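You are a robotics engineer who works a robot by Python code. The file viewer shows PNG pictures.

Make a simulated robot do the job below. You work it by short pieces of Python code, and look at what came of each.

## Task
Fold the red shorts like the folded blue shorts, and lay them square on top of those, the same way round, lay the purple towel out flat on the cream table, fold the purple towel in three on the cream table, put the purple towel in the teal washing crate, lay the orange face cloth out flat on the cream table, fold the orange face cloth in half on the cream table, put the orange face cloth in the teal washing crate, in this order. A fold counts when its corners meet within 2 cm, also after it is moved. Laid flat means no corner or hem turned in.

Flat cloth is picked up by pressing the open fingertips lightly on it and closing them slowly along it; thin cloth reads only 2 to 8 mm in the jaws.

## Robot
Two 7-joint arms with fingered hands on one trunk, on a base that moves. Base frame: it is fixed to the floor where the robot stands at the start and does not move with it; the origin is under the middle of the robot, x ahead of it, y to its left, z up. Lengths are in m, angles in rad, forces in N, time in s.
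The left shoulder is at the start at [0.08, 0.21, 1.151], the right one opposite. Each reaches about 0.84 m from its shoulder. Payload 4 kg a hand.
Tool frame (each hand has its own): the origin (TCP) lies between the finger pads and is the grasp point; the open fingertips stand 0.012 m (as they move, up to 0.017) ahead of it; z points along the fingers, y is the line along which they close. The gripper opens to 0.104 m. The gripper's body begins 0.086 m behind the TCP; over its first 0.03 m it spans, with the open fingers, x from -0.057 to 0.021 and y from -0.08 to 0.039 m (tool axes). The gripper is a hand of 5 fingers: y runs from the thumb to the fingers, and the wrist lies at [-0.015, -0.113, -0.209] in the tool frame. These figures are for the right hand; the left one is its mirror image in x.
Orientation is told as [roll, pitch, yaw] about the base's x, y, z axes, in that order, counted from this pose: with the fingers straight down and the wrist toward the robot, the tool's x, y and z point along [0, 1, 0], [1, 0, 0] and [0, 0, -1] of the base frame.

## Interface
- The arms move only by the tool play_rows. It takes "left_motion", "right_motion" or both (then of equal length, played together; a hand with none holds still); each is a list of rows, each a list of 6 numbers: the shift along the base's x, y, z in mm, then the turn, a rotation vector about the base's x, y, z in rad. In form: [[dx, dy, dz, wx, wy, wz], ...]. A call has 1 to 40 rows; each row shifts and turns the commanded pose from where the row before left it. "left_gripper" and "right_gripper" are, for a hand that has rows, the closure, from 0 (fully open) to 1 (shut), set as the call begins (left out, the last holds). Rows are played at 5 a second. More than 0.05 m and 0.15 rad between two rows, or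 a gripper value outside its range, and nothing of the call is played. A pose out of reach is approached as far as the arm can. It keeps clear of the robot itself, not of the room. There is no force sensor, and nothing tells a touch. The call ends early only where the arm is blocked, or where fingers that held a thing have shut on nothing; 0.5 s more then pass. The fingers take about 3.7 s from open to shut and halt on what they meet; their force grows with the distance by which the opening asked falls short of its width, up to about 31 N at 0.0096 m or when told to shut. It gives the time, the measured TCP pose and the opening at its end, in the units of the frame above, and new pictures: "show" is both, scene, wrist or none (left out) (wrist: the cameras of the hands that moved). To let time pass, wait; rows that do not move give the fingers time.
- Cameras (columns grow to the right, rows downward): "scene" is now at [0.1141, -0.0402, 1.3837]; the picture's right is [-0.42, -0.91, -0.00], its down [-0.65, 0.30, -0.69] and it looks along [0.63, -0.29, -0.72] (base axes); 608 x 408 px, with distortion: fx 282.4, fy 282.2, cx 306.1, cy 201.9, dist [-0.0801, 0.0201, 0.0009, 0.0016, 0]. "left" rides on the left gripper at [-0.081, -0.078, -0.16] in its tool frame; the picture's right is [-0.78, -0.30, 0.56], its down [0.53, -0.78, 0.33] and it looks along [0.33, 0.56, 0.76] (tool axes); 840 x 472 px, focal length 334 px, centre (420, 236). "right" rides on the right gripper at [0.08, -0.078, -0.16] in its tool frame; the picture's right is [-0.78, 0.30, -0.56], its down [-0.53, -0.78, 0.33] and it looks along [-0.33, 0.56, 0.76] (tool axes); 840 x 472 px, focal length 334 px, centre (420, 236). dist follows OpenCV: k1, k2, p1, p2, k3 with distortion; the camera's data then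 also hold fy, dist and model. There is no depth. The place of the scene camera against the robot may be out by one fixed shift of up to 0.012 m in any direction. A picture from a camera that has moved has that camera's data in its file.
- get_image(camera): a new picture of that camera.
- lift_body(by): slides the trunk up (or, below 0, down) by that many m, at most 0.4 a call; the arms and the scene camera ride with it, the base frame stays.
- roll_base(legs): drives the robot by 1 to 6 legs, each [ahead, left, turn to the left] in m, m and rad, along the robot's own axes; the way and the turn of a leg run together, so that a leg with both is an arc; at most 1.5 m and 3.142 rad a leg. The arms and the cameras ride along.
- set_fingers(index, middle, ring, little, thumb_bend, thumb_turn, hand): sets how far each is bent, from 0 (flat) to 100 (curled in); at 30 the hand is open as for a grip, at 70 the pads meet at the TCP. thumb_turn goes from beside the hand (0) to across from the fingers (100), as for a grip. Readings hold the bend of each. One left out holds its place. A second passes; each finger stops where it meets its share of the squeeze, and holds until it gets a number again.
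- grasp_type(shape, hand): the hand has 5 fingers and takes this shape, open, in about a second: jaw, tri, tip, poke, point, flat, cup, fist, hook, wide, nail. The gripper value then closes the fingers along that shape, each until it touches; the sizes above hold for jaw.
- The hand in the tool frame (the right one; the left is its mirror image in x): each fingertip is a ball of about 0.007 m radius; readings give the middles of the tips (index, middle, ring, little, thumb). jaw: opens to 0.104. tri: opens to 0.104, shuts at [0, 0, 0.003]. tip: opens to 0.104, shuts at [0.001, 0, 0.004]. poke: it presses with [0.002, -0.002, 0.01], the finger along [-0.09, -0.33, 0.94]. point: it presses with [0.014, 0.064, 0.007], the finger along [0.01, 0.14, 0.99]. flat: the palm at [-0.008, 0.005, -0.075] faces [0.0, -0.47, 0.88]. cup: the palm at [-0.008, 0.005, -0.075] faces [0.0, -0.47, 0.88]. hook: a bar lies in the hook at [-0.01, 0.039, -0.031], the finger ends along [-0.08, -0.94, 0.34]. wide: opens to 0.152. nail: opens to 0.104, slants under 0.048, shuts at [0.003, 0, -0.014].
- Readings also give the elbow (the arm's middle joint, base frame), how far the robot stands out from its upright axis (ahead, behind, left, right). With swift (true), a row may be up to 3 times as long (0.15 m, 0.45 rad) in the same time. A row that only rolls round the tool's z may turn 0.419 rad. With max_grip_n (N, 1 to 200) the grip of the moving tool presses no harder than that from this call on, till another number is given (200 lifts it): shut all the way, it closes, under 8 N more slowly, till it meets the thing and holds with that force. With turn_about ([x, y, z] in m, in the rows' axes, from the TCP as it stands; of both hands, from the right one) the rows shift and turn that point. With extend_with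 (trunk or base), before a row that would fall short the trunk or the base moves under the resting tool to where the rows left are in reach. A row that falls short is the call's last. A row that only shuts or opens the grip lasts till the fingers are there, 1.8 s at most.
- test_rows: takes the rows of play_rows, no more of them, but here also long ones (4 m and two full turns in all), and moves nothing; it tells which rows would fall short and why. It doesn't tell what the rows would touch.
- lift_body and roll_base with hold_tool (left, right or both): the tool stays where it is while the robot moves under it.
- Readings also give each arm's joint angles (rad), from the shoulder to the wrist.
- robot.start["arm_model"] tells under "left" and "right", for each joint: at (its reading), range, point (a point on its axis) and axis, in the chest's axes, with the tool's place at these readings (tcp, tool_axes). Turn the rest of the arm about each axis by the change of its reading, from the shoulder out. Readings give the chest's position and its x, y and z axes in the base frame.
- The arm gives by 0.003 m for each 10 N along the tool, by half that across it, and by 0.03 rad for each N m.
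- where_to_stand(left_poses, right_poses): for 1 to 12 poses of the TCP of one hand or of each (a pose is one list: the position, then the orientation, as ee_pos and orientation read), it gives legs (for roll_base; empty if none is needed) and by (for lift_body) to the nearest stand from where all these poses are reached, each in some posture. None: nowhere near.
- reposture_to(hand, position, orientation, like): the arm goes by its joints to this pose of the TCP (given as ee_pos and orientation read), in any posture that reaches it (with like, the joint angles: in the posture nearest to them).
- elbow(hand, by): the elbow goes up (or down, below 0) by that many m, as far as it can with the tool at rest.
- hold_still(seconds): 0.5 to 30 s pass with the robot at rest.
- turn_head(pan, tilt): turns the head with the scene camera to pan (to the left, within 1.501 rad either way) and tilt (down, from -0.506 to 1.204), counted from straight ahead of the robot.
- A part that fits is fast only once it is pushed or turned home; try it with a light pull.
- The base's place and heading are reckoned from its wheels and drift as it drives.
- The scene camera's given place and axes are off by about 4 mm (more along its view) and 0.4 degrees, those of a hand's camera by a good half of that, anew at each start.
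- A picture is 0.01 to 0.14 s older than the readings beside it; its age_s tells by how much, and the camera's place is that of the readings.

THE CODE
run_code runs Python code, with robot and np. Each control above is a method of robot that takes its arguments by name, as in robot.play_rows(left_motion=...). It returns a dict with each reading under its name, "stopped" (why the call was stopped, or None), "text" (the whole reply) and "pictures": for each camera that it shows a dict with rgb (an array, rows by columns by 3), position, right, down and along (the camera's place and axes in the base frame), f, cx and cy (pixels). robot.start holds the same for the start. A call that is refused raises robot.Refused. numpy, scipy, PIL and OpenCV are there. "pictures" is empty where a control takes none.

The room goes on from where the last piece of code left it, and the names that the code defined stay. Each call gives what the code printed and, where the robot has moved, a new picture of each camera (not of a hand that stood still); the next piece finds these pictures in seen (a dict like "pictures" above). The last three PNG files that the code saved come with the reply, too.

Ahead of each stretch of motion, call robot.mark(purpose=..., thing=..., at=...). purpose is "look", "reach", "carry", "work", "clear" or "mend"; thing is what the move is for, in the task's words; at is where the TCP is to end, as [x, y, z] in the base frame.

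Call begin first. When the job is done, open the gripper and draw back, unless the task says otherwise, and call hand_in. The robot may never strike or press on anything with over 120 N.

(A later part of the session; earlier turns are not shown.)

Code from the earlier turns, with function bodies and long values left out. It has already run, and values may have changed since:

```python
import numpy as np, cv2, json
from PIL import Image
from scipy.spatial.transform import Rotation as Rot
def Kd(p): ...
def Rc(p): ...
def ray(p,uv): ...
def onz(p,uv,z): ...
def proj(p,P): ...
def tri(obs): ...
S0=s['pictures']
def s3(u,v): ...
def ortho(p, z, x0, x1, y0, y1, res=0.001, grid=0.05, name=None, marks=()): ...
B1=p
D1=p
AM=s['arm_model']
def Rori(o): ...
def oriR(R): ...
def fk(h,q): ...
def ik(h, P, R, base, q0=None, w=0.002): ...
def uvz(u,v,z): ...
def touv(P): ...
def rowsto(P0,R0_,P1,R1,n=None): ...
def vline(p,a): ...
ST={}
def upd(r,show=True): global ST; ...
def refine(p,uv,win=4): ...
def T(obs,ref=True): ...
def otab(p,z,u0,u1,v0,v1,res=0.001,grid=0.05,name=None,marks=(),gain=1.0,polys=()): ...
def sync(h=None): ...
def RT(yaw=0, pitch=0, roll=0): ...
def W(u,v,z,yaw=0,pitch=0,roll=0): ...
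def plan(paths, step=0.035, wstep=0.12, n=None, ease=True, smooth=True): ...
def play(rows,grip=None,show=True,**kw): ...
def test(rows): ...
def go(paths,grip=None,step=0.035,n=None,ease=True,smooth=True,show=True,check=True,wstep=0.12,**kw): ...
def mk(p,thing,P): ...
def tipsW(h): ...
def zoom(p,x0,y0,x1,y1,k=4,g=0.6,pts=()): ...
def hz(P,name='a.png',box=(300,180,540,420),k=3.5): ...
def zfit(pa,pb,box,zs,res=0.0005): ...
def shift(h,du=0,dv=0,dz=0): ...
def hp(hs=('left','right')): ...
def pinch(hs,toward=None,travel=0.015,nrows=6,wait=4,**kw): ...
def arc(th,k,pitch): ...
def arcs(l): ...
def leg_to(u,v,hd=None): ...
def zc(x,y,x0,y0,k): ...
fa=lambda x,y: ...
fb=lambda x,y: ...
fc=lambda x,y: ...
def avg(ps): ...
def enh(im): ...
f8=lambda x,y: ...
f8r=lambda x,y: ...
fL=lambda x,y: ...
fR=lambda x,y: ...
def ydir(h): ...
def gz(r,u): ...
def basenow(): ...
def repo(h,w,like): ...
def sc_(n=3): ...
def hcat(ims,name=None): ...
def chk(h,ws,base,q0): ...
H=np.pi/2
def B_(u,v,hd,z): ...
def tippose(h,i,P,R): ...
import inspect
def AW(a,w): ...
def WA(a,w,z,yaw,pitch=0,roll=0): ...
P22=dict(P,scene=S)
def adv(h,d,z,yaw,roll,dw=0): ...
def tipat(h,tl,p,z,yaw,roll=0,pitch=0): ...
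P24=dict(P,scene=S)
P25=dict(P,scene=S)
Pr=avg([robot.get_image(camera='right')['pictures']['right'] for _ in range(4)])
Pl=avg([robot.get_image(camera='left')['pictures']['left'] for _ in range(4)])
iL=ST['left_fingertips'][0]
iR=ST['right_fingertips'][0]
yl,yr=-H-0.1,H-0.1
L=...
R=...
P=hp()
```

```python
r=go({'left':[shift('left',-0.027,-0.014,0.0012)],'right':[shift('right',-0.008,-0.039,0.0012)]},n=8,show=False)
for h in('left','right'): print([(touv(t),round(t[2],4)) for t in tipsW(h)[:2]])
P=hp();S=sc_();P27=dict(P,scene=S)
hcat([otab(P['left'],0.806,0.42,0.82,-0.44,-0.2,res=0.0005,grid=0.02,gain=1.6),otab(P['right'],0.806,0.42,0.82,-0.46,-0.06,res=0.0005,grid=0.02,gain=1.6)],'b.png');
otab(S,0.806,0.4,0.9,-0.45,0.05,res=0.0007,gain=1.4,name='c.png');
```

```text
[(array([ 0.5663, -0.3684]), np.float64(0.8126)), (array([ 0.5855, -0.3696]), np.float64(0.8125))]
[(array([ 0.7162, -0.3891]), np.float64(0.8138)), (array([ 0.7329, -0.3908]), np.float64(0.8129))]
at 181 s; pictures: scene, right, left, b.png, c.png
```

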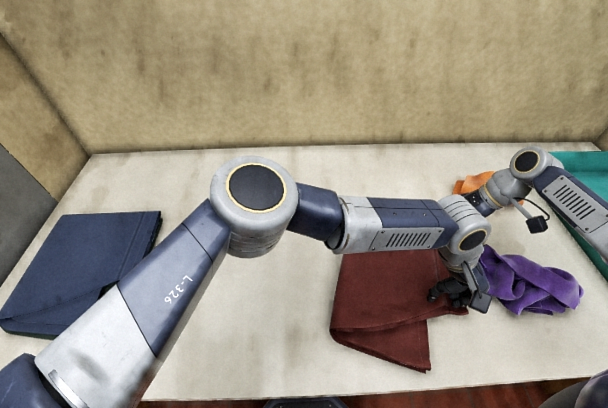

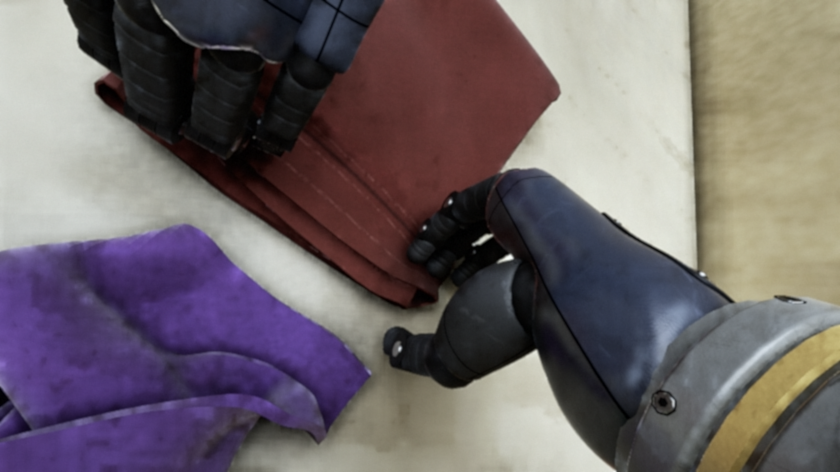

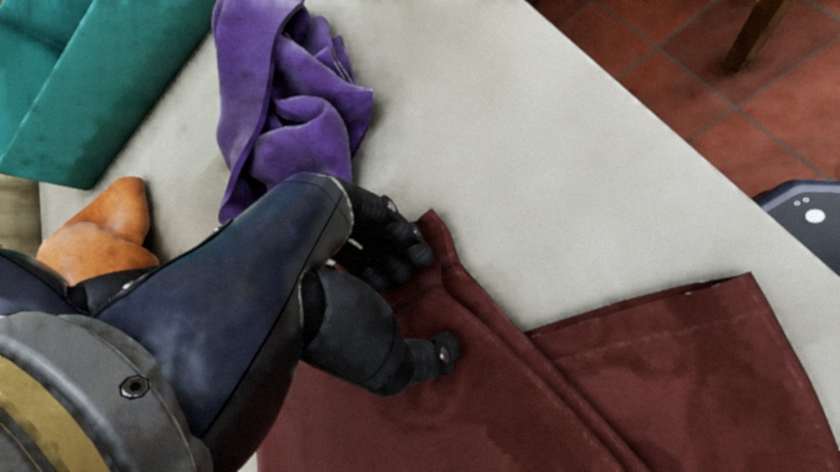

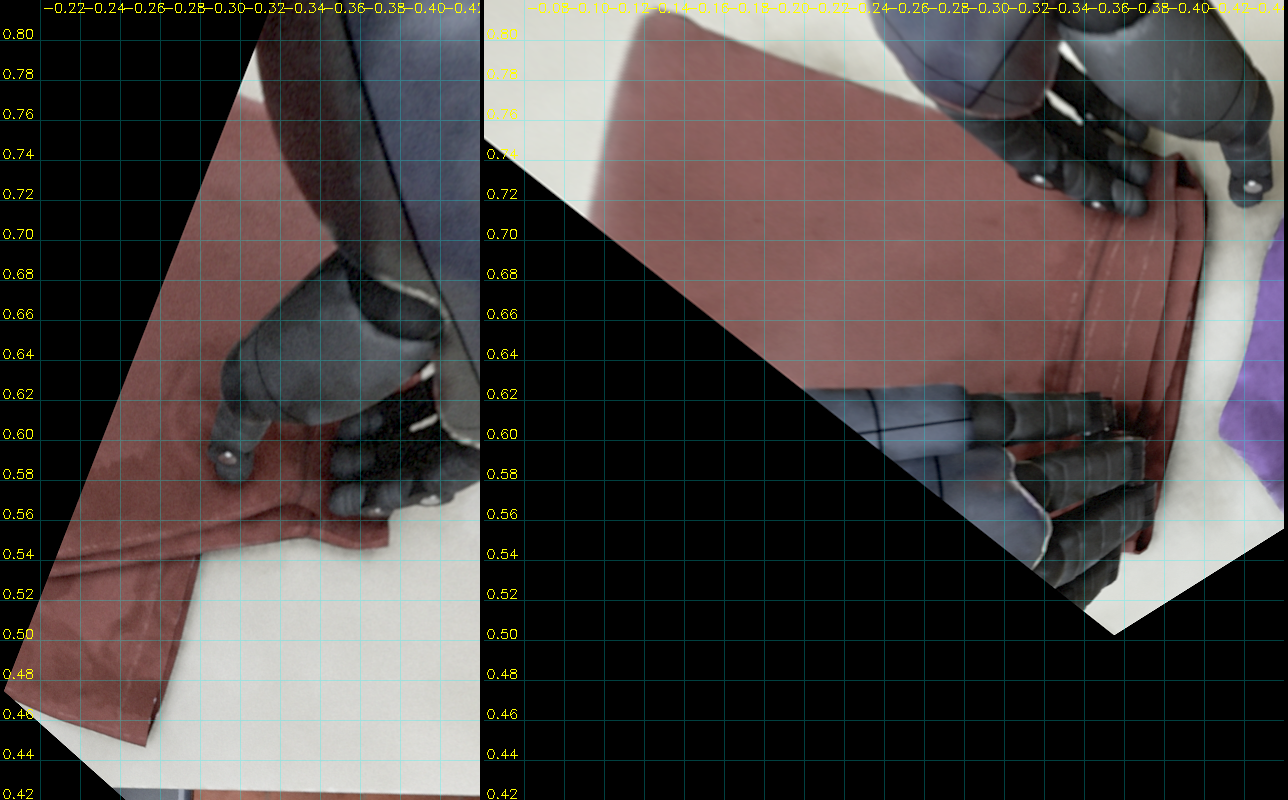

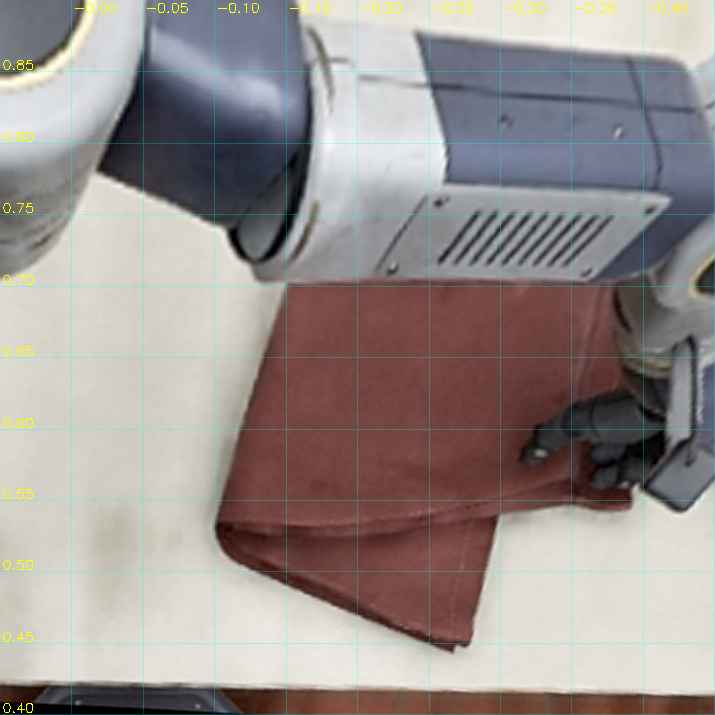

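```python
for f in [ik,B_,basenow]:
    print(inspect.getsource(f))
print(robot.start['stands out'],ST['stands out'],ST['trunk travel left (down, up)'])
for h in('left','right'):
    print(h,json.dumps(robot.start['arm_model'][h]) if 'json' in globals() else robot.start['arm_model'][h])
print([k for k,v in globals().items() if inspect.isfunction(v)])
hcat([S0['scene']['rgb'],S0['left']['rgb']],'a.png');hcat([B1['rgb'],D1['rgb']],'b.png');
```

```text
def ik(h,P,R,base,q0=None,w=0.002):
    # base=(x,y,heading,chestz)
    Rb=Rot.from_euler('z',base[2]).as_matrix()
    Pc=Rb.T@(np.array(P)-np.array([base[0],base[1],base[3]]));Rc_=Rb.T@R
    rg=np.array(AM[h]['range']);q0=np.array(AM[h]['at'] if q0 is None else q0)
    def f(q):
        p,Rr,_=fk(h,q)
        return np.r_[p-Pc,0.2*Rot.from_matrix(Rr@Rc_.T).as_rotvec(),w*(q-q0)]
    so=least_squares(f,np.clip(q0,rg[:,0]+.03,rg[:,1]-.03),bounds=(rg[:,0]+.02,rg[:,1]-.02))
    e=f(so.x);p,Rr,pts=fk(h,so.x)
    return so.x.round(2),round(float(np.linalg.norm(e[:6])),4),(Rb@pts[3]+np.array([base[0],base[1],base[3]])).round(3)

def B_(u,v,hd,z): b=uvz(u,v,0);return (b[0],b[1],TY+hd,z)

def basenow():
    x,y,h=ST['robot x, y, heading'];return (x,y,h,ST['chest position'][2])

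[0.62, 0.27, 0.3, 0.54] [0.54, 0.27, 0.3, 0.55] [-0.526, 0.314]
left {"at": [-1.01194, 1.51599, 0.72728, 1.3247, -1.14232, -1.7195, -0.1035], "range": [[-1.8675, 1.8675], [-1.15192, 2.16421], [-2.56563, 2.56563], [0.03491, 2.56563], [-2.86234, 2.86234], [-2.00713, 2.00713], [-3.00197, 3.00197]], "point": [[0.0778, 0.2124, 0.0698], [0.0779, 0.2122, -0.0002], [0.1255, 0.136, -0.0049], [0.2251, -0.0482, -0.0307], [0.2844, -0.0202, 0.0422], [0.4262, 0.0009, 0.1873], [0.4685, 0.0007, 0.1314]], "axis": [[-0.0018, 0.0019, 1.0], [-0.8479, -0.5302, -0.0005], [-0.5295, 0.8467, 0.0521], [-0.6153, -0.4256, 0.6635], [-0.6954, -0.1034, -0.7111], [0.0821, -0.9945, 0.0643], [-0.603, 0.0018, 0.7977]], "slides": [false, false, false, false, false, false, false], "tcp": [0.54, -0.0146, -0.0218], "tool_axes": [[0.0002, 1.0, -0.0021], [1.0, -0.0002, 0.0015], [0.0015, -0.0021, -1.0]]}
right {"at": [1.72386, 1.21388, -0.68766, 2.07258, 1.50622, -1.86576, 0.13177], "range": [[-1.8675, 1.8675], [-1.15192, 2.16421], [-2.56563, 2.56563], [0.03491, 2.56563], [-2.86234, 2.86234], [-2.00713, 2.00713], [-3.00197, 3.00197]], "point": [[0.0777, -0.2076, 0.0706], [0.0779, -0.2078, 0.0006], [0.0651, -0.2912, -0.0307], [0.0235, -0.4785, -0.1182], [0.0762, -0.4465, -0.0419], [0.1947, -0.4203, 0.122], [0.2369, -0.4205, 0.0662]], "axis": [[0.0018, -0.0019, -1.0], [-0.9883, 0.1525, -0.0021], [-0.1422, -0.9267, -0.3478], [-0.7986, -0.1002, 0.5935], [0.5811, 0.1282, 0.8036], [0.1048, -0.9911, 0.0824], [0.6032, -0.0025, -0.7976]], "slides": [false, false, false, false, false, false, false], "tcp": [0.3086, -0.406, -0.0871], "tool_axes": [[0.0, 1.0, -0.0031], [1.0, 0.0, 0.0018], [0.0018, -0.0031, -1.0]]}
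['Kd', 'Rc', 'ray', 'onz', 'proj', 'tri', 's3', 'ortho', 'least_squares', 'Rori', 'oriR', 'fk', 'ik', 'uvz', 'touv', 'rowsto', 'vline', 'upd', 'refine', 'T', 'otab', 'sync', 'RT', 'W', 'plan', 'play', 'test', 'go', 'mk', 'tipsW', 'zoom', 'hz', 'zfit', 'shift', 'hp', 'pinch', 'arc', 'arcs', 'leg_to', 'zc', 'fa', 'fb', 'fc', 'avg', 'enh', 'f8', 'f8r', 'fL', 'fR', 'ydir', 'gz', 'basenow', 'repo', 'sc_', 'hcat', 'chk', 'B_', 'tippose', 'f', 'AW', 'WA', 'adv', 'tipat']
at 181 s; pictures: a.png, b.png
```

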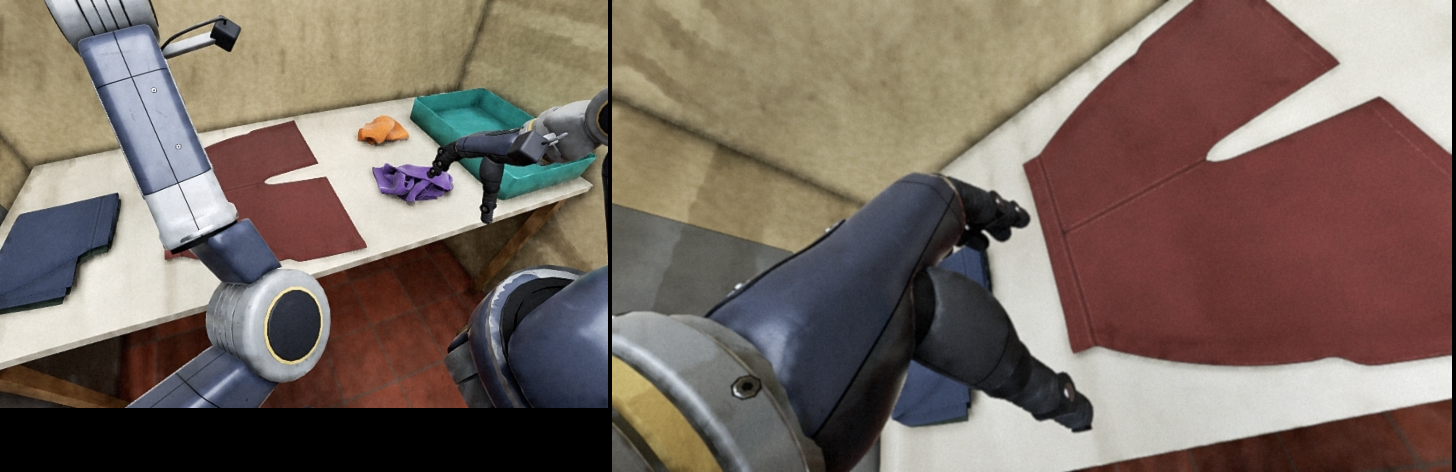

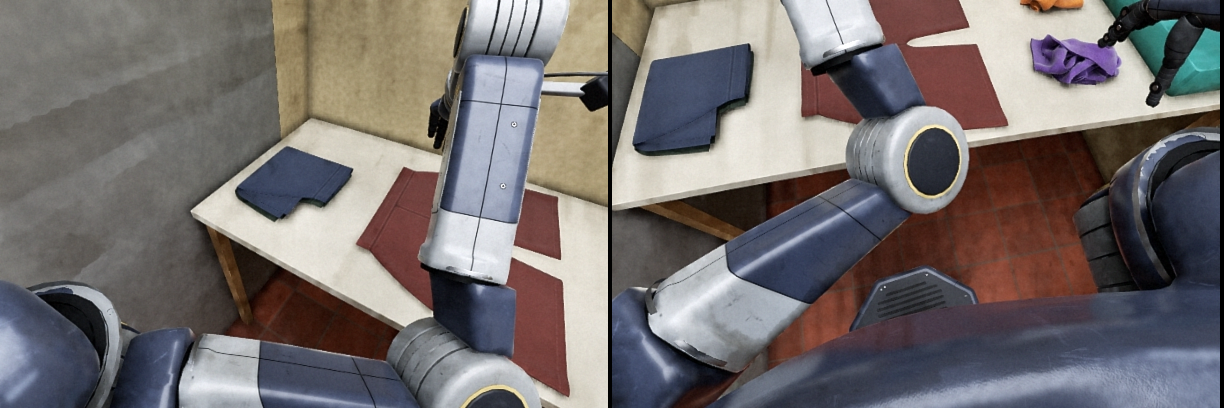

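```python
rng=np.random.default_rng(0)
def sols(h,w,base,n=25):
    rg=np.array(AM[h]['range']);out=[]
    for _ in range(n):
        q0=rng.uniform(rg[:,0]*0.8,rg[:,1]*0.8)
        q,e,el=ik(h,w[0],w[1],base,q0,w=0.0005)
        if e<0.003:
            m=np.minimum(q-rg[:,0],rg[:,1]-q).min()
            out.append((round(m,2),q,touv(el),el[2]))
    return sorted(out,key=lambda a:-a[0])
for b in [(0.24,0.22,0.6),(0.26,0.28,0.35),(0.27,0.25,0.9)]:
    base=B_(*b,1.15)
    for h,w in [('left',W(0.60,0.585,0.84,H)),('left',W(0.60,0.585,0.84,H,0,0.3)),('right',W(0.82,0.585,0.84,H))]:
        s=sols(h,w,base,14);print(b,h,len(s))
        for a in s[:4]: print('   ',a)
```

```text
(0.24, 0.22, 0.6) left 9
    (np.float64(0.59), array([-1.28,  1.07,  1.39,  1.49, -1.54, -1.26,  0.88]), array([0.3758, 0.2598]), np.float64(1.003))
    (np.float64(0.59), array([-1.23,  1.57,  1.94,  1.49, -2.2 , -0.78,  1.06]), array([0.4163, 0.248 ]), np.float64(1.158))
    (np.float64(0.58), array([-1.29,  1.31,  1.65,  1.49, -1.82, -1.03,  0.91]), array([0.3962, 0.2388]), np.float64(1.074))
    (np.float64(0.51), array([-1.18,  0.84,  1.07,  1.49, -1.29, -1.5 ,  0.92]), array([0.358 , 0.3052]), np.float64(0.944))
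(0.24, 0.22, 0.6) left 12
    (np.float64(0.53), array([-1.34,  1.5 ,  2.02,  1.43,  0.45,  0.75, -1.55]), array([0.3937, 0.2235]), np.float64(1.138))
    (np.float64(0.52), array([-1.35,  0.8 ,  1.16,  1.43, -1.59, -1.35,  1.16]), array([0.3252, 0.2826]), np.float64(0.935))
    (np.float64(0.5), array([-1.37,  1.44,  1.95,  1.43,  0.59,  0.78, -1.64]), array([0.3862, 0.2187]), np.float64(1.118))
    (np.float64(0.44), array([-1.43,  1.1 ,  1.56,  1.43,  1.17,  1.05, -1.91]), array([0.349 , 0.2278]), np.float64(1.013))
(0.24, 0.22, 0.6) right 14
    (np.float64(0.49), array([-0.4 ,  1.37,  1.53,  0.52, -0.82, -1.16, -1.27]), array([0.5623, 0.3509]), np.float64(1.092))
    (np.float64(0.49), array([-0.1 ,  1.14, -0.15,  0.52,  0.62, -1.2 , -0.87]), array([0.6251, 0.261 ]), np.float64(1.007))
    (np.float64(0.49), array([-0.4 ,  1.44,  1.79,  0.52, -1.06, -1.11, -1.31]), array([0.5671, 0.3534]), np.float64(1.116))
    (np.float64(0.49), array([-0.4 ,  1.41,  1.67,  0.52,  2.19,  1.14,  1.85]), array([0.5641, 0.3531]), np.float64(1.105))
(0.26, 0.28, 0.35) left 13
    (np.float64(0.17), array([ 0.44,  1.49, -1.89,  1.8 ,  1.1 , -1.84,  2.62]), array([0.4589, 0.7311]), np.float64(1.133))
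    (np.float64(0.13), array([ 1.74, -0.9 , -1.72,  1.8 , -1.45, -1.44,  0.93]), array([0.3591, 0.2943]), np.float64(0.961))
    (np.float64(0.04), array([ 1.83, -0.67, -1.98,  1.8 , -1.26, -1.68,  0.98]), array([0.3494, 0.3485]), np.float64(0.909))
    (np.float64(0.02), array([ 1.72, -1.13, -1.52,  1.8 , -1.63, -1.21,  0.92]), array([0.3749, 0.2587]), np.float64(1.024))
(0.26, 0.28, 0.35) left 14
    (np.float64(0.41), array([-1.46,  1.45,  2.01,  1.7 ,  0.67,  0.81, -1.58]), array([0.3779, 0.2309]), np.float64(1.123))
    (np.float64(0.4), array([-1.47,  1.42,  1.98,  1.7 ,  0.73,  0.84, -1.61]), array([0.373 , 0.2294]), np.float64(1.113))
    (np.float64(0.36), array([-1.51,  0.63,  1.24,  1.7 , -1.53, -1.57,  1.2 ]), array([0.3119, 0.3416]), np.float64(0.904))
    (np.float64(0.31), array([-1.56,  1.15,  1.76,  1.7 , -2.05, -1.06,  1.32]), array([0.3406, 0.241 ]), np.float64(1.032))
(0.26, 0.28, 0.35) right 10
    (np.float64(0.48), array([-0.33,  1.14, -0.07,  0.51,  0.57, -1.23, -0.93]), array([0.6105, 0.2755]), np.float64(1.006))
    (np.float64(0.48), array([-0.43,  1.15,  0.33,  0.51,  0.24, -1.27, -1.02]), array([0.5884, 0.3033]), np.float64(1.011))
    (np.float64(0.48), array([-0.09,  1.41, -1.65,  0.51, -1.12,  0.89,  2.33]), array([0.6808, 0.2186]), np.float64(1.103))
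    (np.float64(0.48), array([-0.18,  1.19, -0.7 ,  0.51,  1.1 , -1.12, -0.82]), array([0.6466, 0.2381]), np.float64(1.026))
(0.27, 0.25, 0.9) left 13
    (np.float64(0.46), array([-1.36,  0.86,  0.92,  1.34,  1.9 ,  1.55, -2.13]), array([0.3412, 0.3306]), np.float64(0.944))
    (np.float64(0.36), array([-1.51,  1.41,  1.74,  1.34,  1.13,  0.98, -2.1 ]), array([0.3833, 0.2556]), np.float64(1.107))
    (np.float64(0.29), array([-1.15,  0.72,  0.52,  1.34, -0.99, -1.72,  1.1 ]), array([0.3303, 0.3867]), np.float64(0.914))
    (np.float64(0.29), array([-1.16,  0.73,  0.53,  1.34, -0.99, -1.72,  1.09]), array([0.3305, 0.3848]), np.float64(0.915))
(0.27, 0.25, 0.9) left 13
    (np.float64(0.34), array([-1.53,  1.57,  2.13,  1.28,  0.21,  0.81, -1.4 ]), array([0.3846, 0.2527]), np.float64(1.161))
    (np.float64(0.27), array([-1.6 ,  0.92,  1.21,  1.28, -1.73, -1.29,  1.23]), array([0.3207, 0.2771]), np.float64(0.964))
    (np.float64(0.26), array([-1.08,  0.61,  0.18,  1.28, -1.08, -1.75,  1.31]), array([0.3066, 0.4114]), np.float64(0.894))
    (np.float64(0.17), array([-0.9 ,  0.61, -0.1 ,  1.28, -0.93, -1.84,  1.36]), array([0.3081, 0.4447]), np.float64(0.893))
(0.27, 0.25, 0.9) right 11
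    (np.float64(0.85), array([ 0.84,  1.31, -1.58,  1.22,  1.55, -0.86, -0.37]), array([0.7715, 0.1788]), np.float64(1.074))
    (np.float64(0.66), array([ 0.59,  0.83, -0.68,  1.22,  0.86, -1.35, -0.58]), array([0.6872, 0.2343]), np.float64(0.938))
    (np.float64(0.51), array([ 0.3 ,  0.74, -0.14,  1.22,  0.56, -1.5 , -0.75]), array([0.6385, 0.2865]), np.float64(0.917))
    (np.float64(0.48), array([ 0.2 ,  0.74,  0.03,  1.22,  0.47, -1.53, -0.81]), array([0.6247, 0.3031]), np.float64(0.916))
at 181 s; pictures: none, as the robot has not moved
```

```python
bn=basenow()
qL=np.array(ST['left_joint angles']);qR=np.array(ST['right_joint angles'])
def chk2(h,ws,bases,q):
    for w,b in zip(ws,bases):
        q,e,el=ik(h,w[0],w[1],b,q)
        Rb=Rot.from_euler('z',b[2]).as_matrix();wr=Rb@fk(h,q)[2][5]+np.array([b[0],b[1],b[3]])
        print(h,touv(w[0]),round(w[0][2],3),q,e,'elb',touv(el),el[2],'wr',touv(wr),wr[2].round(3))
    return q
ph=0.29
bt=B_(0.26,0.12,0.3,1.15)
q=chk2('left',[W(0.64,-0.15,0.92,-H-0.2),W(0.75,-0.19,0.82,-H-ph),W(0.76,-0.13,0.96,-H-ph,0.1,0.1),W(0.77,-0.08,1.11,-H-ph,0.2,0.2),W(0.825,0.30,1.1,-H,0.25,0.2),W(0.825,0.44,0.96,-H,0.25,0.3),W(0.825,0.575,0.84,-H,0.25,0.42)],[bn]*4+[bt]*3,qL)
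q=chk2('right',[W(0.62,-0.33,0.9,H-0.2),W(0.545,-0.135,0.82,H-ph),W(0.555,-0.07,0.96,H-ph),W(0.565,-0.02,1.11,H-ph),W(0.61,0.30,1.1,H,0,0.1),W(0.61,0.44,0.96,H,0,0.2),W(0.61,0.575,0.84,H,0,0.2)],[bn]*4+[bt]*3,qR)
```

```text
left [ 0.64 -0.15] 0.92 [ 0.19  1.59 -1.68  1.48  1.96 -0.91 -0.63] 0.0 elb [0.6132 0.2496] 1.162 wr [ 0.6761 -0.0431] 1.13
left [ 0.75 -0.19] 0.82 [-0.16  1.34 -1.59  0.65  2.06 -1.09 -1.24] 0.0001 elb [0.6131 0.1461] 1.085 wr [ 0.7983 -0.0848] 1.031
left [ 0.76 -0.13] 0.96 [ 0.04  1.64 -1.59  0.95  2.04 -1.25 -1.03] 0.0 elb [0.62   0.2041] 1.175 wr [ 0.7875 -0.0448] 1.182
left [ 0.77 -0.08] 1.11 [ 0.07  1.94 -1.51  0.87  2.1  -1.54 -1.03] 0.0 elb [0.6001 0.2121] 1.262 wr [ 0.7763 -0.0177] 1.34
left [0.825 0.3  ] 1.1 [ 0.14  1.89 -1.49  0.74  2.08 -1.51 -1.3 ] 0.0 elb [0.5221 0.4844] 1.242 wr [0.7869 0.3715] 1.326
left [0.825 0.44 ] 0.96 [ 0.37  1.66 -1.59  0.8   1.98 -1.37 -1.58] 0.0 elb [0.4934 0.5467] 1.177 wr [0.788 0.488] 1.191
left [0.825 0.575] 0.84 [ 0.37  1.46 -1.67  0.43  1.9  -1.3  -1.99] 0.0 elb [0.4945 0.5458] 1.118 wr [0.7868 0.5969] 1.076
right [ 0.62 -0.33] 0.9 [ 1.47  1.35 -1.56  1.74  1.95 -1.34 -1.17] 0.0 elb [ 0.3274 -0.5397] 1.091 wr [ 0.6131 -0.4432] 1.108
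right [ 0.545 -0.135] 0.82 [ 1.37  0.9  -1.91  2.18  1.11 -1.12 -0.45] 0.0001 elb [ 0.3487 -0.4841] 0.974 wr [ 0.5274 -0.2488] 1.03
right [ 0.555 -0.07 ] 0.96 [ 0.79  1.28 -1.35  2.24  1.4  -1.28  0.11] 0.0 elb [ 0.5074 -0.4634] 1.065 wr [ 0.5362 -0.183 ] 1.169
right [ 0.565 -0.02 ] 1.11 [ 0.48  1.71 -0.96  1.96  1.77 -1.45  0.29] 0.0 elb [ 0.5761 -0.3998] 1.184 wr [ 0.5445 -0.1321] 1.32
right [0.61 0.3 ] 1.1 [ 0.37  1.64 -1.07  1.76  1.63 -1.31  0.17] 0.0 elb [ 0.6937 -0.0938] 1.163 wr [0.6259 0.1668] 1.296
right [0.61 0.44] 0.96 [ 0.05  1.35 -1.36  1.5   1.21 -0.92  0.17] 0.0 elb [ 0.6839 -0.0013] 1.082 wr [0.6251 0.2864] 1.142
right [0.61  0.575] 0.84 [-0.45  1.23 -1.33  0.74  1.29 -0.63 -0.17] 0.0001 elb [0.6135 0.123 ] 1.045 wr [0.6274 0.4216] 1.025
at 181 s; pictures: none, as the robot has not moved
```

```python
ph=0.285
paths={'left':[W(0.572,-0.33,0.855,-H-0.1,0,0.2),W(0.63,-0.17,0.91,-H-0.2,0,0.05),W(0.755,-0.166,0.868,-H-ph,0,0)],
 'right':[W(0.72,-0.41,0.855,H-0.1,0,-0.1),W(0.66,-0.37,0.90,H-0.2,0,0),W(0.552,-0.108,0.868,H-ph,0,0)]}
mk('reach','red shorts, crosswise fold',paths['right'][-1][0])
r=go(paths,grip={'left':0.5,'right':0.5},step=0.04)
P=hp();S=sc_();P28=dict(P,scene=S)
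hcat([otab(P['left'],0.82,0.45,0.85,-0.3,-0.04,res=0.0005,grid=0.02,gain=1.6,marks=[touv(t) for t in tipsW('left')]),otab(P['right'],0.82,0.45,0.85,-0.24,0.0,res=0.0005,grid=0.02,gain=1.6,marks=[touv(t) for t in tipsW('right')])],'b.png');
otab(S,0.81,0.4,0.9,-0.45,0.05,res=0.0007,gain=1.4,name='c.png');
```

```text
t 184.5 stopped None base [0.2379, -0.0629, -0.109] chest z 1.1514
  left uv [ 0.755  -0.1666] z 0.8683 ori [0.0, 0.004, -1.96] gap 0.0522 elbow [0.638, 0.114, 1.119] q [-0.03, 1.457, -1.651, 0.838, 2.126, -1.114, -1.159]
  right uv [ 0.5519 -0.1063] z 0.8686 ori [0.005, 0.002, 1.18] gap 0.0514 elbow [0.399, -0.554, 1.072] q [1.03, 1.286, -1.806, 2.244, 1.234, -0.927, -0.047]
  err left [-0.  -0.6  0.3] [ 0.004 -0.002  0.001] bend [50.0, 49.0, 50.0, 50.0, 51.0, 100.0] tips [[-0.0061, 0.0328, 0.0039], [0.0105, 0.0336, 0.004], [0.027, 0.0347, 0.0003], [0.0424, 0.0356, -0.0127], [0.0009, -0.034, 0.0033]]
  err right [0.1 1.7 0.6] [ 0.     0.005 -0.001] bend [50.0, 50.0, 51.0, 50.0, 50.0, 100.0] tips [[0.0064, 0.0324, 0.0035], [-0.0111, 0.032, 0.0039], [-0.0279, 0.033, -0.0003], [-0.0427, 0.0355, -0.0117], [0.0002, -0.0341, 0.0027]]
at 184 s; pictures: scene, right, left, b.png, c.png
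```

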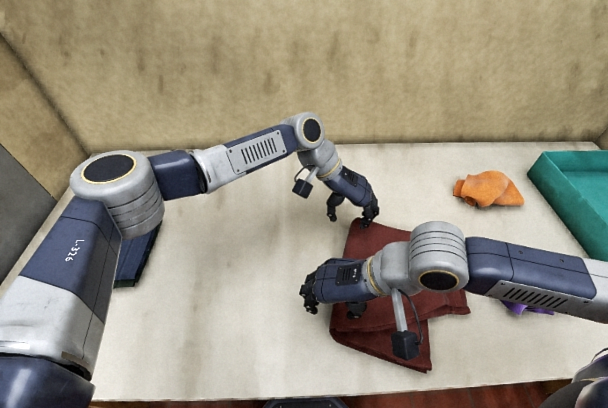

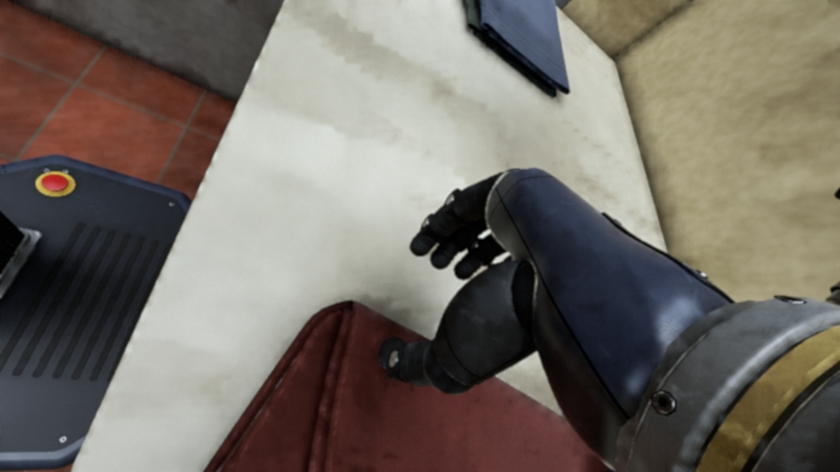

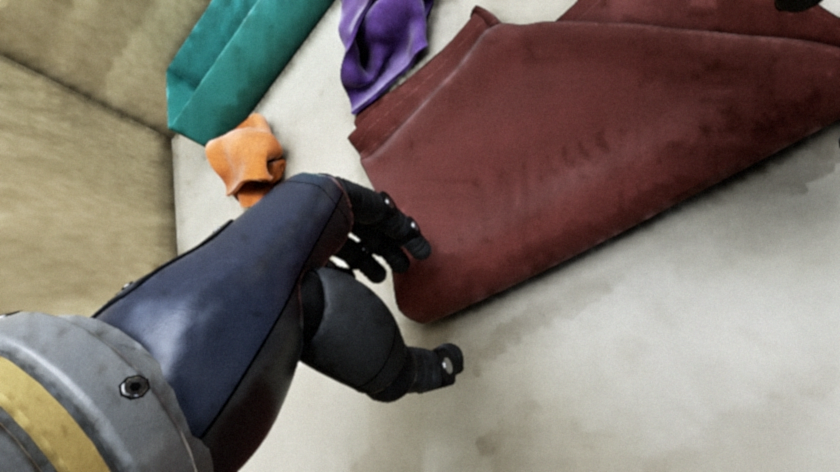

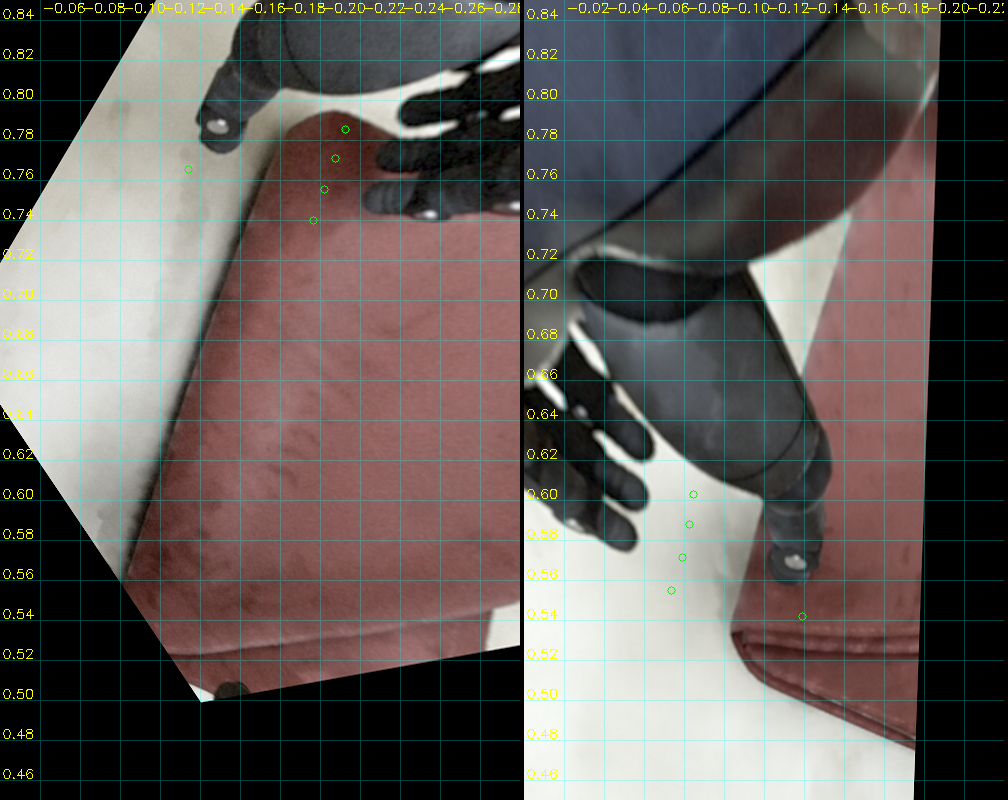

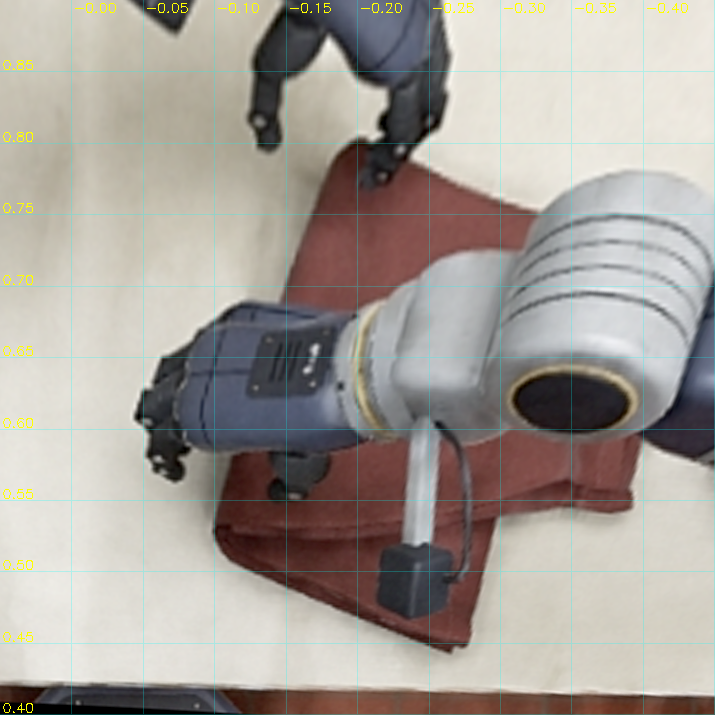

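```python
ea=np.array([-np.sin(ph),-np.cos(ph)])
pL=np.array([0.753,-0.170]);pR=np.array([0.557,-0.111])
go({'left':[W(*pL,0.8152,-H-ph,0,-0.06)],'right':[W(*pR,0.8158,H-ph,0,0)]},n=5,show=False)
for h in('left','right'): print([(touv(t),round(t[2],4)) for t in tipsW(h)[[0,1,4]]])
rows=plan({'left':[W(*(pL+ea*0.023),0.8155,-H-ph,0,-0.16)],'right':[W(*(pR+ea*0.023),0.8158,H-ph,0,0)]},n=9,ease=False)
for h in rows: rows[h]+=[[0]*6]*3
r=play(rows,{'left':1.0,'right':1.0})
P=hp();P29=dict(P)
Image.fromarray(np.hstack([zoom(P['left'],300,190,560,420,k=3.4),zoom(P['right'],280,170,540,400,k=3.4)])).save('b.png')
```

```text
[(array([ 0.7382, -0.1998]), np.float64(0.8161)), (array([ 0.7546, -0.2052]), np.float64(0.8166)), (array([ 0.7636, -0.1377]), np.float64(0.8126))]
[(array([ 0.5589, -0.0759]), np.float64(0.8148)), (array([ 0.5756, -0.0813]), np.float64(0.8143)), (array([ 0.5461, -0.1415]), np.float64(0.8157))]
t 188.9 stopped None base [0.238, -0.0628, -0.109] chest z 1.1516
  left uv [ 0.7461 -0.1923] z 0.819 ori [0.044, -0.162, -1.967] gap 0.0018 elbow [0.628, 0.115, 1.066] q [-0.03, 1.281, -1.578, 0.796, 2.152, -0.993, -1.342]
  right uv [ 0.5513 -0.1307] z 0.8194 ori [0.002, -0.004, 1.18] gap 0.0 elbow [0.36, -0.561, 1.06] q [1.168, 1.23, -2.005, 2.178, 1.182, -0.796, -0.232]
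  err left [-0.5 -0.1  3.5] [-0.007  0.004 -0.003] bend [68.0, 70.0, 71.0, 71.0, 67.0, 100.0] tips [[-0.004, 0.0103, 0.0038], [0.0122, 0.006, 0.0036], [0.0279, 0.0029, 0.0003], [0.043, 0.0047, -0.0129], [0.0002, -0.0118, 0.0032]]
  err right [1.  2.2 3.6] [ 0.004  0.    -0.001] bend [69.0, 70.0, 72.0, 72.0, 65.0, 100.0] tips [[0.0056, 0.005, 0.0052], [-0.0071, 0.006, 0.0053], [-0.0275, 0.0003, -0.0007], [-0.0431, 0.0012, -0.0127], [0.0001, -0.0111, 0.0018]]
at 189 s; pictures: scene, right, left, b.png
```

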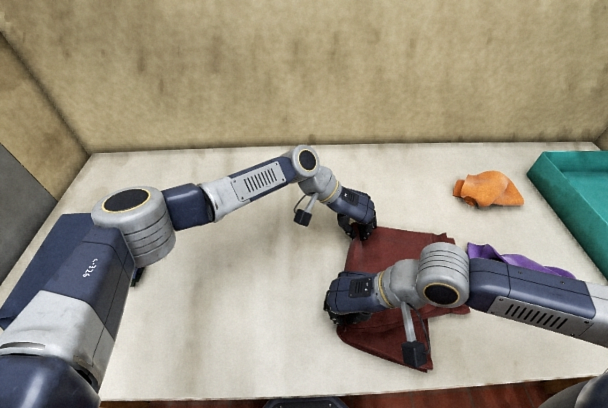

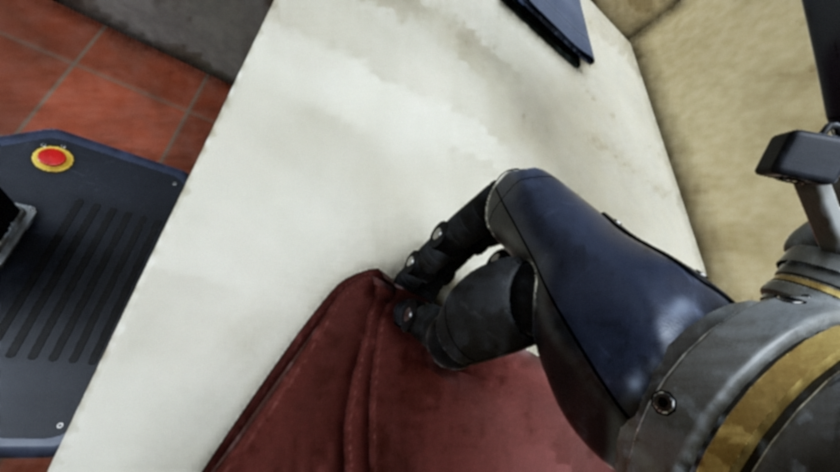

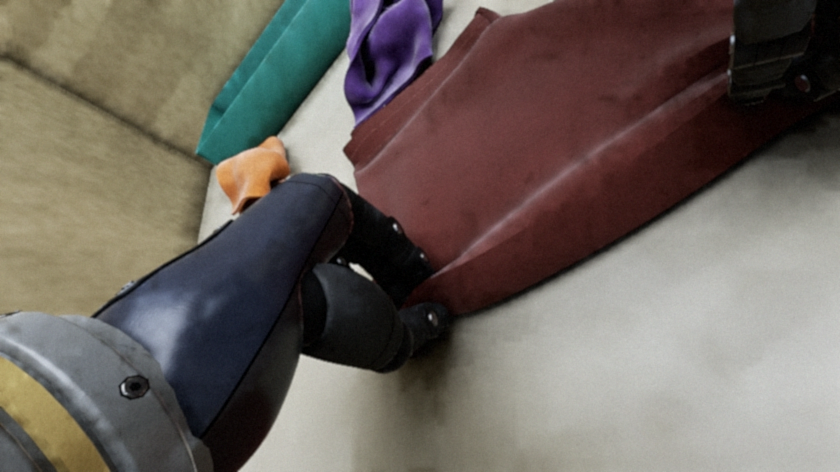

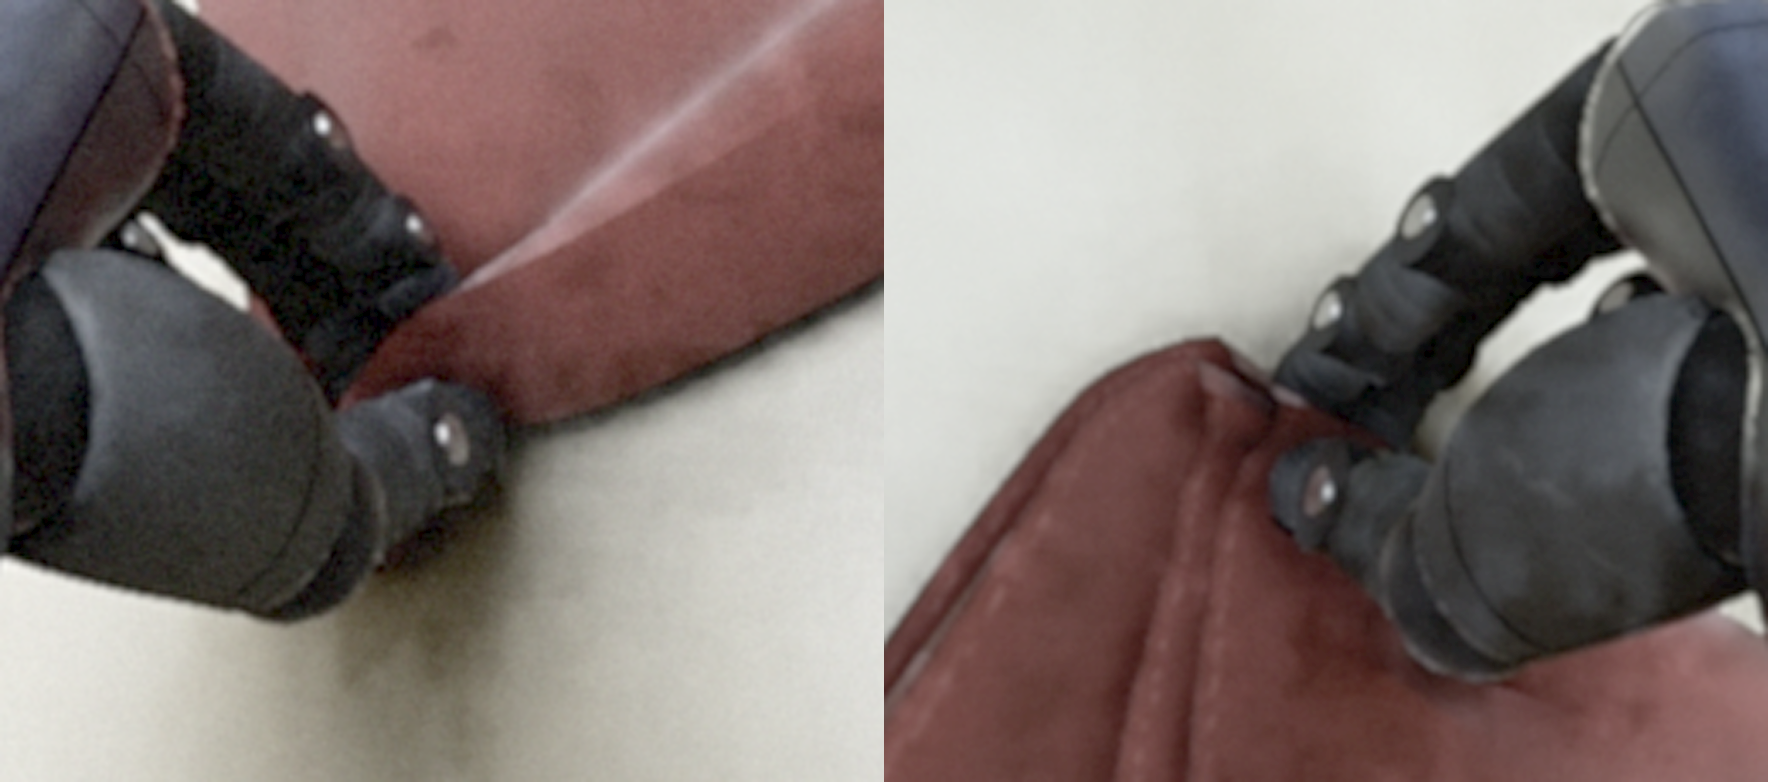

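```python
mk('carry','red shorts, to the blue shorts',uvz(0.61,0.575,0.84))
qL0=pL+ea*0.023;qR0=pR+ea*0.023
r=go({'left':[W(*(qL0-ea*0.002),0.84,-H-ph,0,-0.12),W(*(qL0-ea*0.012+[-0.002,0]),0.885,-H-ph,0.03,-0.03)],'right':[W(*(qR0-ea*0.002),0.84,H-ph,0,0),W(*(qR0-ea*0.012),0.885,H-ph,0,0)]},n=6)
P=hp();S=sc_();P30=dict(P,scene=S)
hcat([zoom(P['right'],200,170,540,470,k=3),zoom(S,290,190,480,390,k=4.5)],'b.png');
```

```text
t 190.8 stopped None base [0.238, -0.0629, -0.109] chest z 1.1508
  left uv [ 0.7478 -0.1807] z 0.8852 ori [0.033, -0.021, -1.958] gap 0.0 elbow [0.639, 0.117, 1.125] q [-0.019, 1.48, -1.635, 0.906, 2.11, -1.072, -1.112]
  right uv [ 0.5534 -0.1209] z 0.8858 ori [0.005, 0.0, 1.18] gap 0.0 elbow [0.386, -0.563, 1.092] q [1.08, 1.361, -1.754, 2.264, 1.36, -0.925, -0.106]
  err left [-0.2 -0.2  0.2] [0.001 0.004 0.003] bend [67.0, 71.0, 71.0, 72.0, 69.0, 100.0] tips [[-0.0079, 0.0093, 0.0057], [0.0136, 0.0035, 0.0041], [0.0283, 0.0011, 0.001], [0.0423, 0.0019, -0.0134], [-0.0018, -0.0106, 0.0026]]
  err right [-0.4  0.7  0.8] [ 0.002  0.005 -0.001] bend [68.0, 70.0, 73.0, 72.0, 67.0, 100.0] tips [[0.0058, 0.0029, 0.0057], [-0.0115, 0.0051, 0.0058], [-0.0264, -0.0035, -0.0018], [-0.0431, 0.0012, -0.0127], [-0.0018, -0.0112, 0.0031]]
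at 191 s; pictures: scene, right, left, b.png
```

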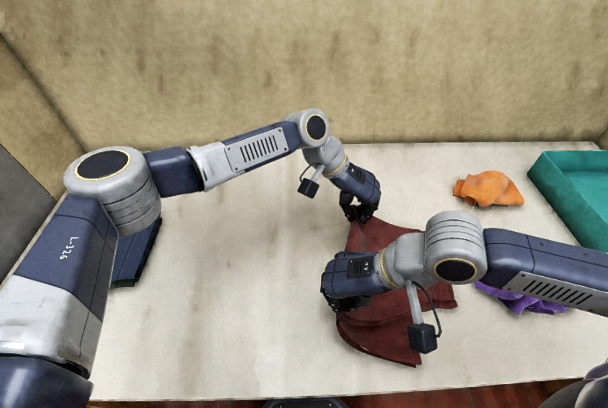

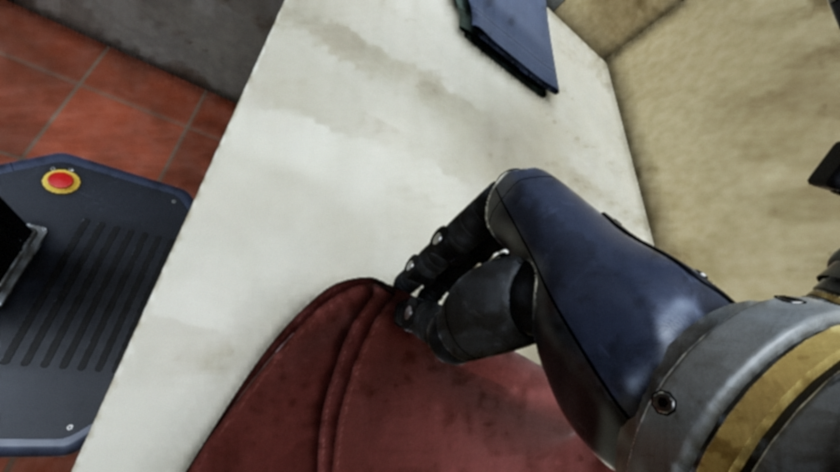

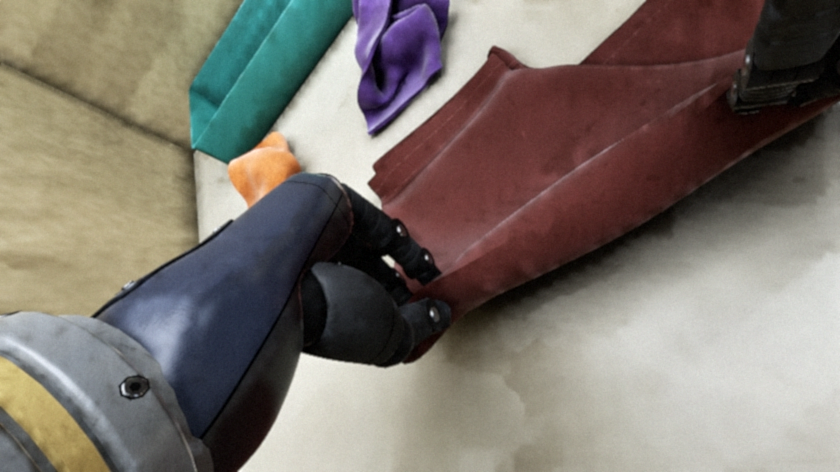

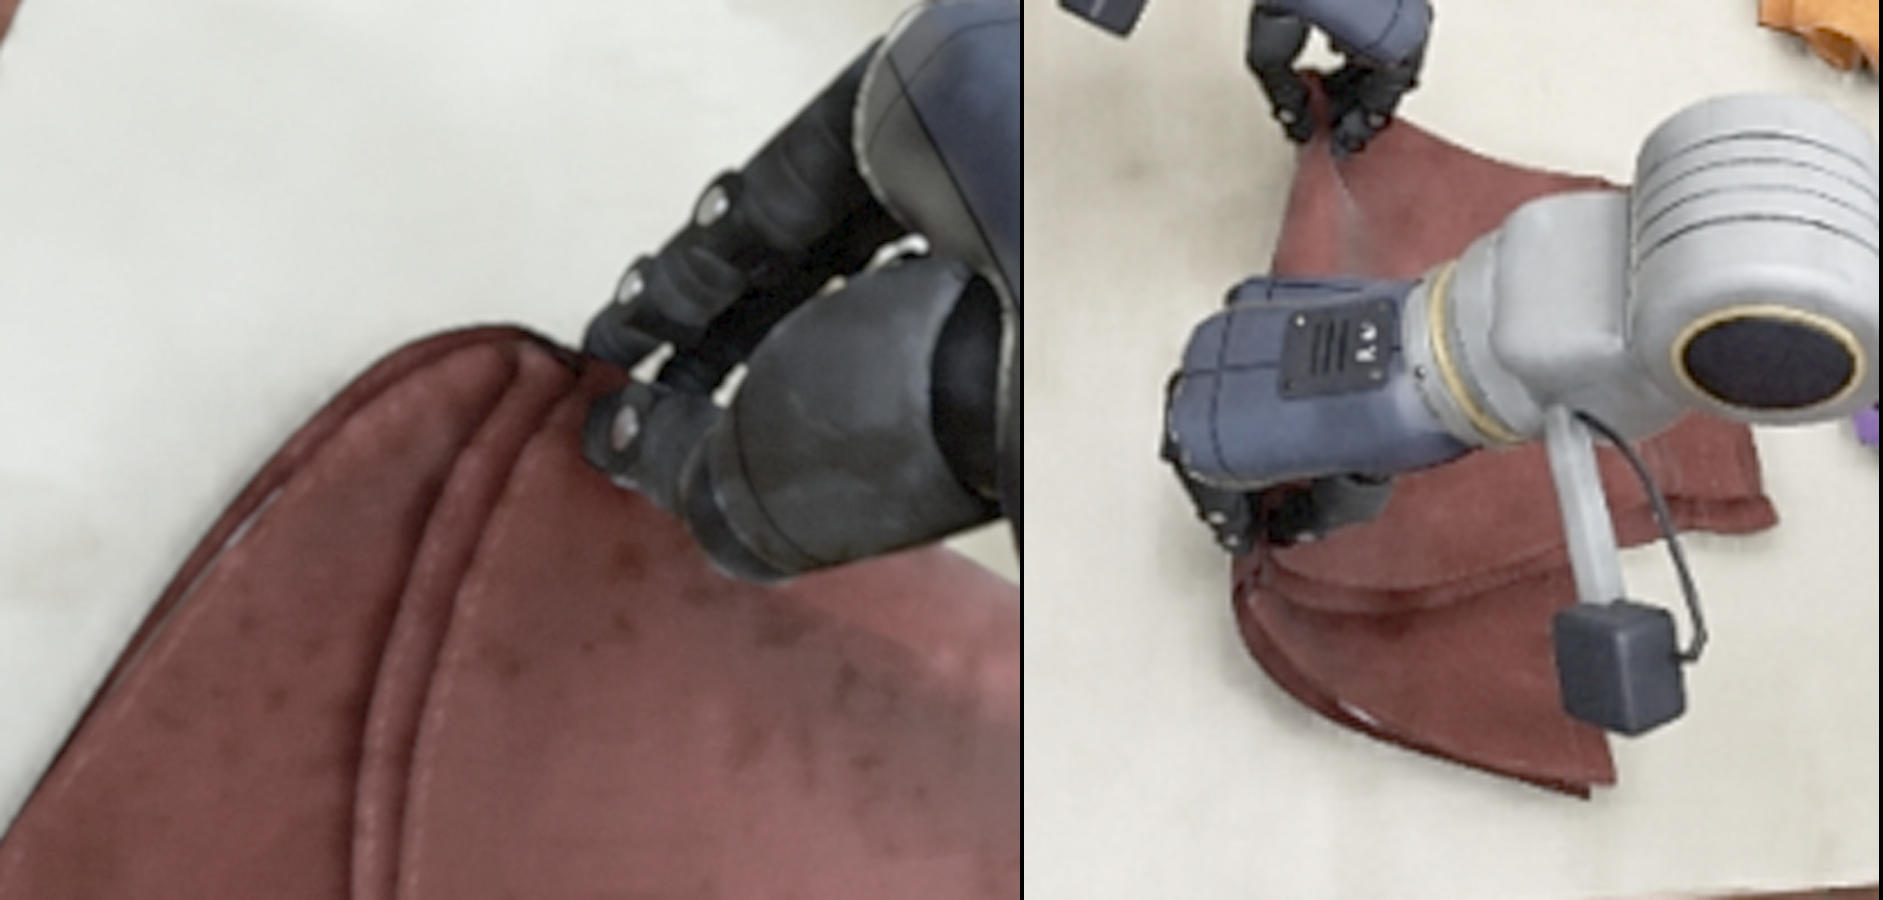

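```python
Pl=avg([robot.get_image(camera='left')['pictures']['left'] for _ in range(5)]);Pr=avg([robot.get_image(camera='right')['pictures']['right'] for _ in range(5)]);S=sc_(5)
hcat([zoom(Pl,330,190,560,400,k=4,g=0.5),zoom(Pr,300,240,450,390,k=5.6,g=0.5)],'a.png')
hcat([otab(P28['scene'],0.804,0.42,0.85,-0.42,-0.05,res=0.0006,gain=1.4),otab(S,0.804,0.42,0.85,-0.42,-0.05,res=0.0006,gain=1.4)],'b.png');
hcat([otab(P28['left'],0.805,0.42,0.85,-0.44,-0.05,res=0.0006,gain=1.6),otab(Pl,0.805,0.42,0.85,-0.44,-0.05,res=0.0006,gain=1.6)],'c.png');
```

```text
at 191 s; pictures: a.png, b.png, c.png
```

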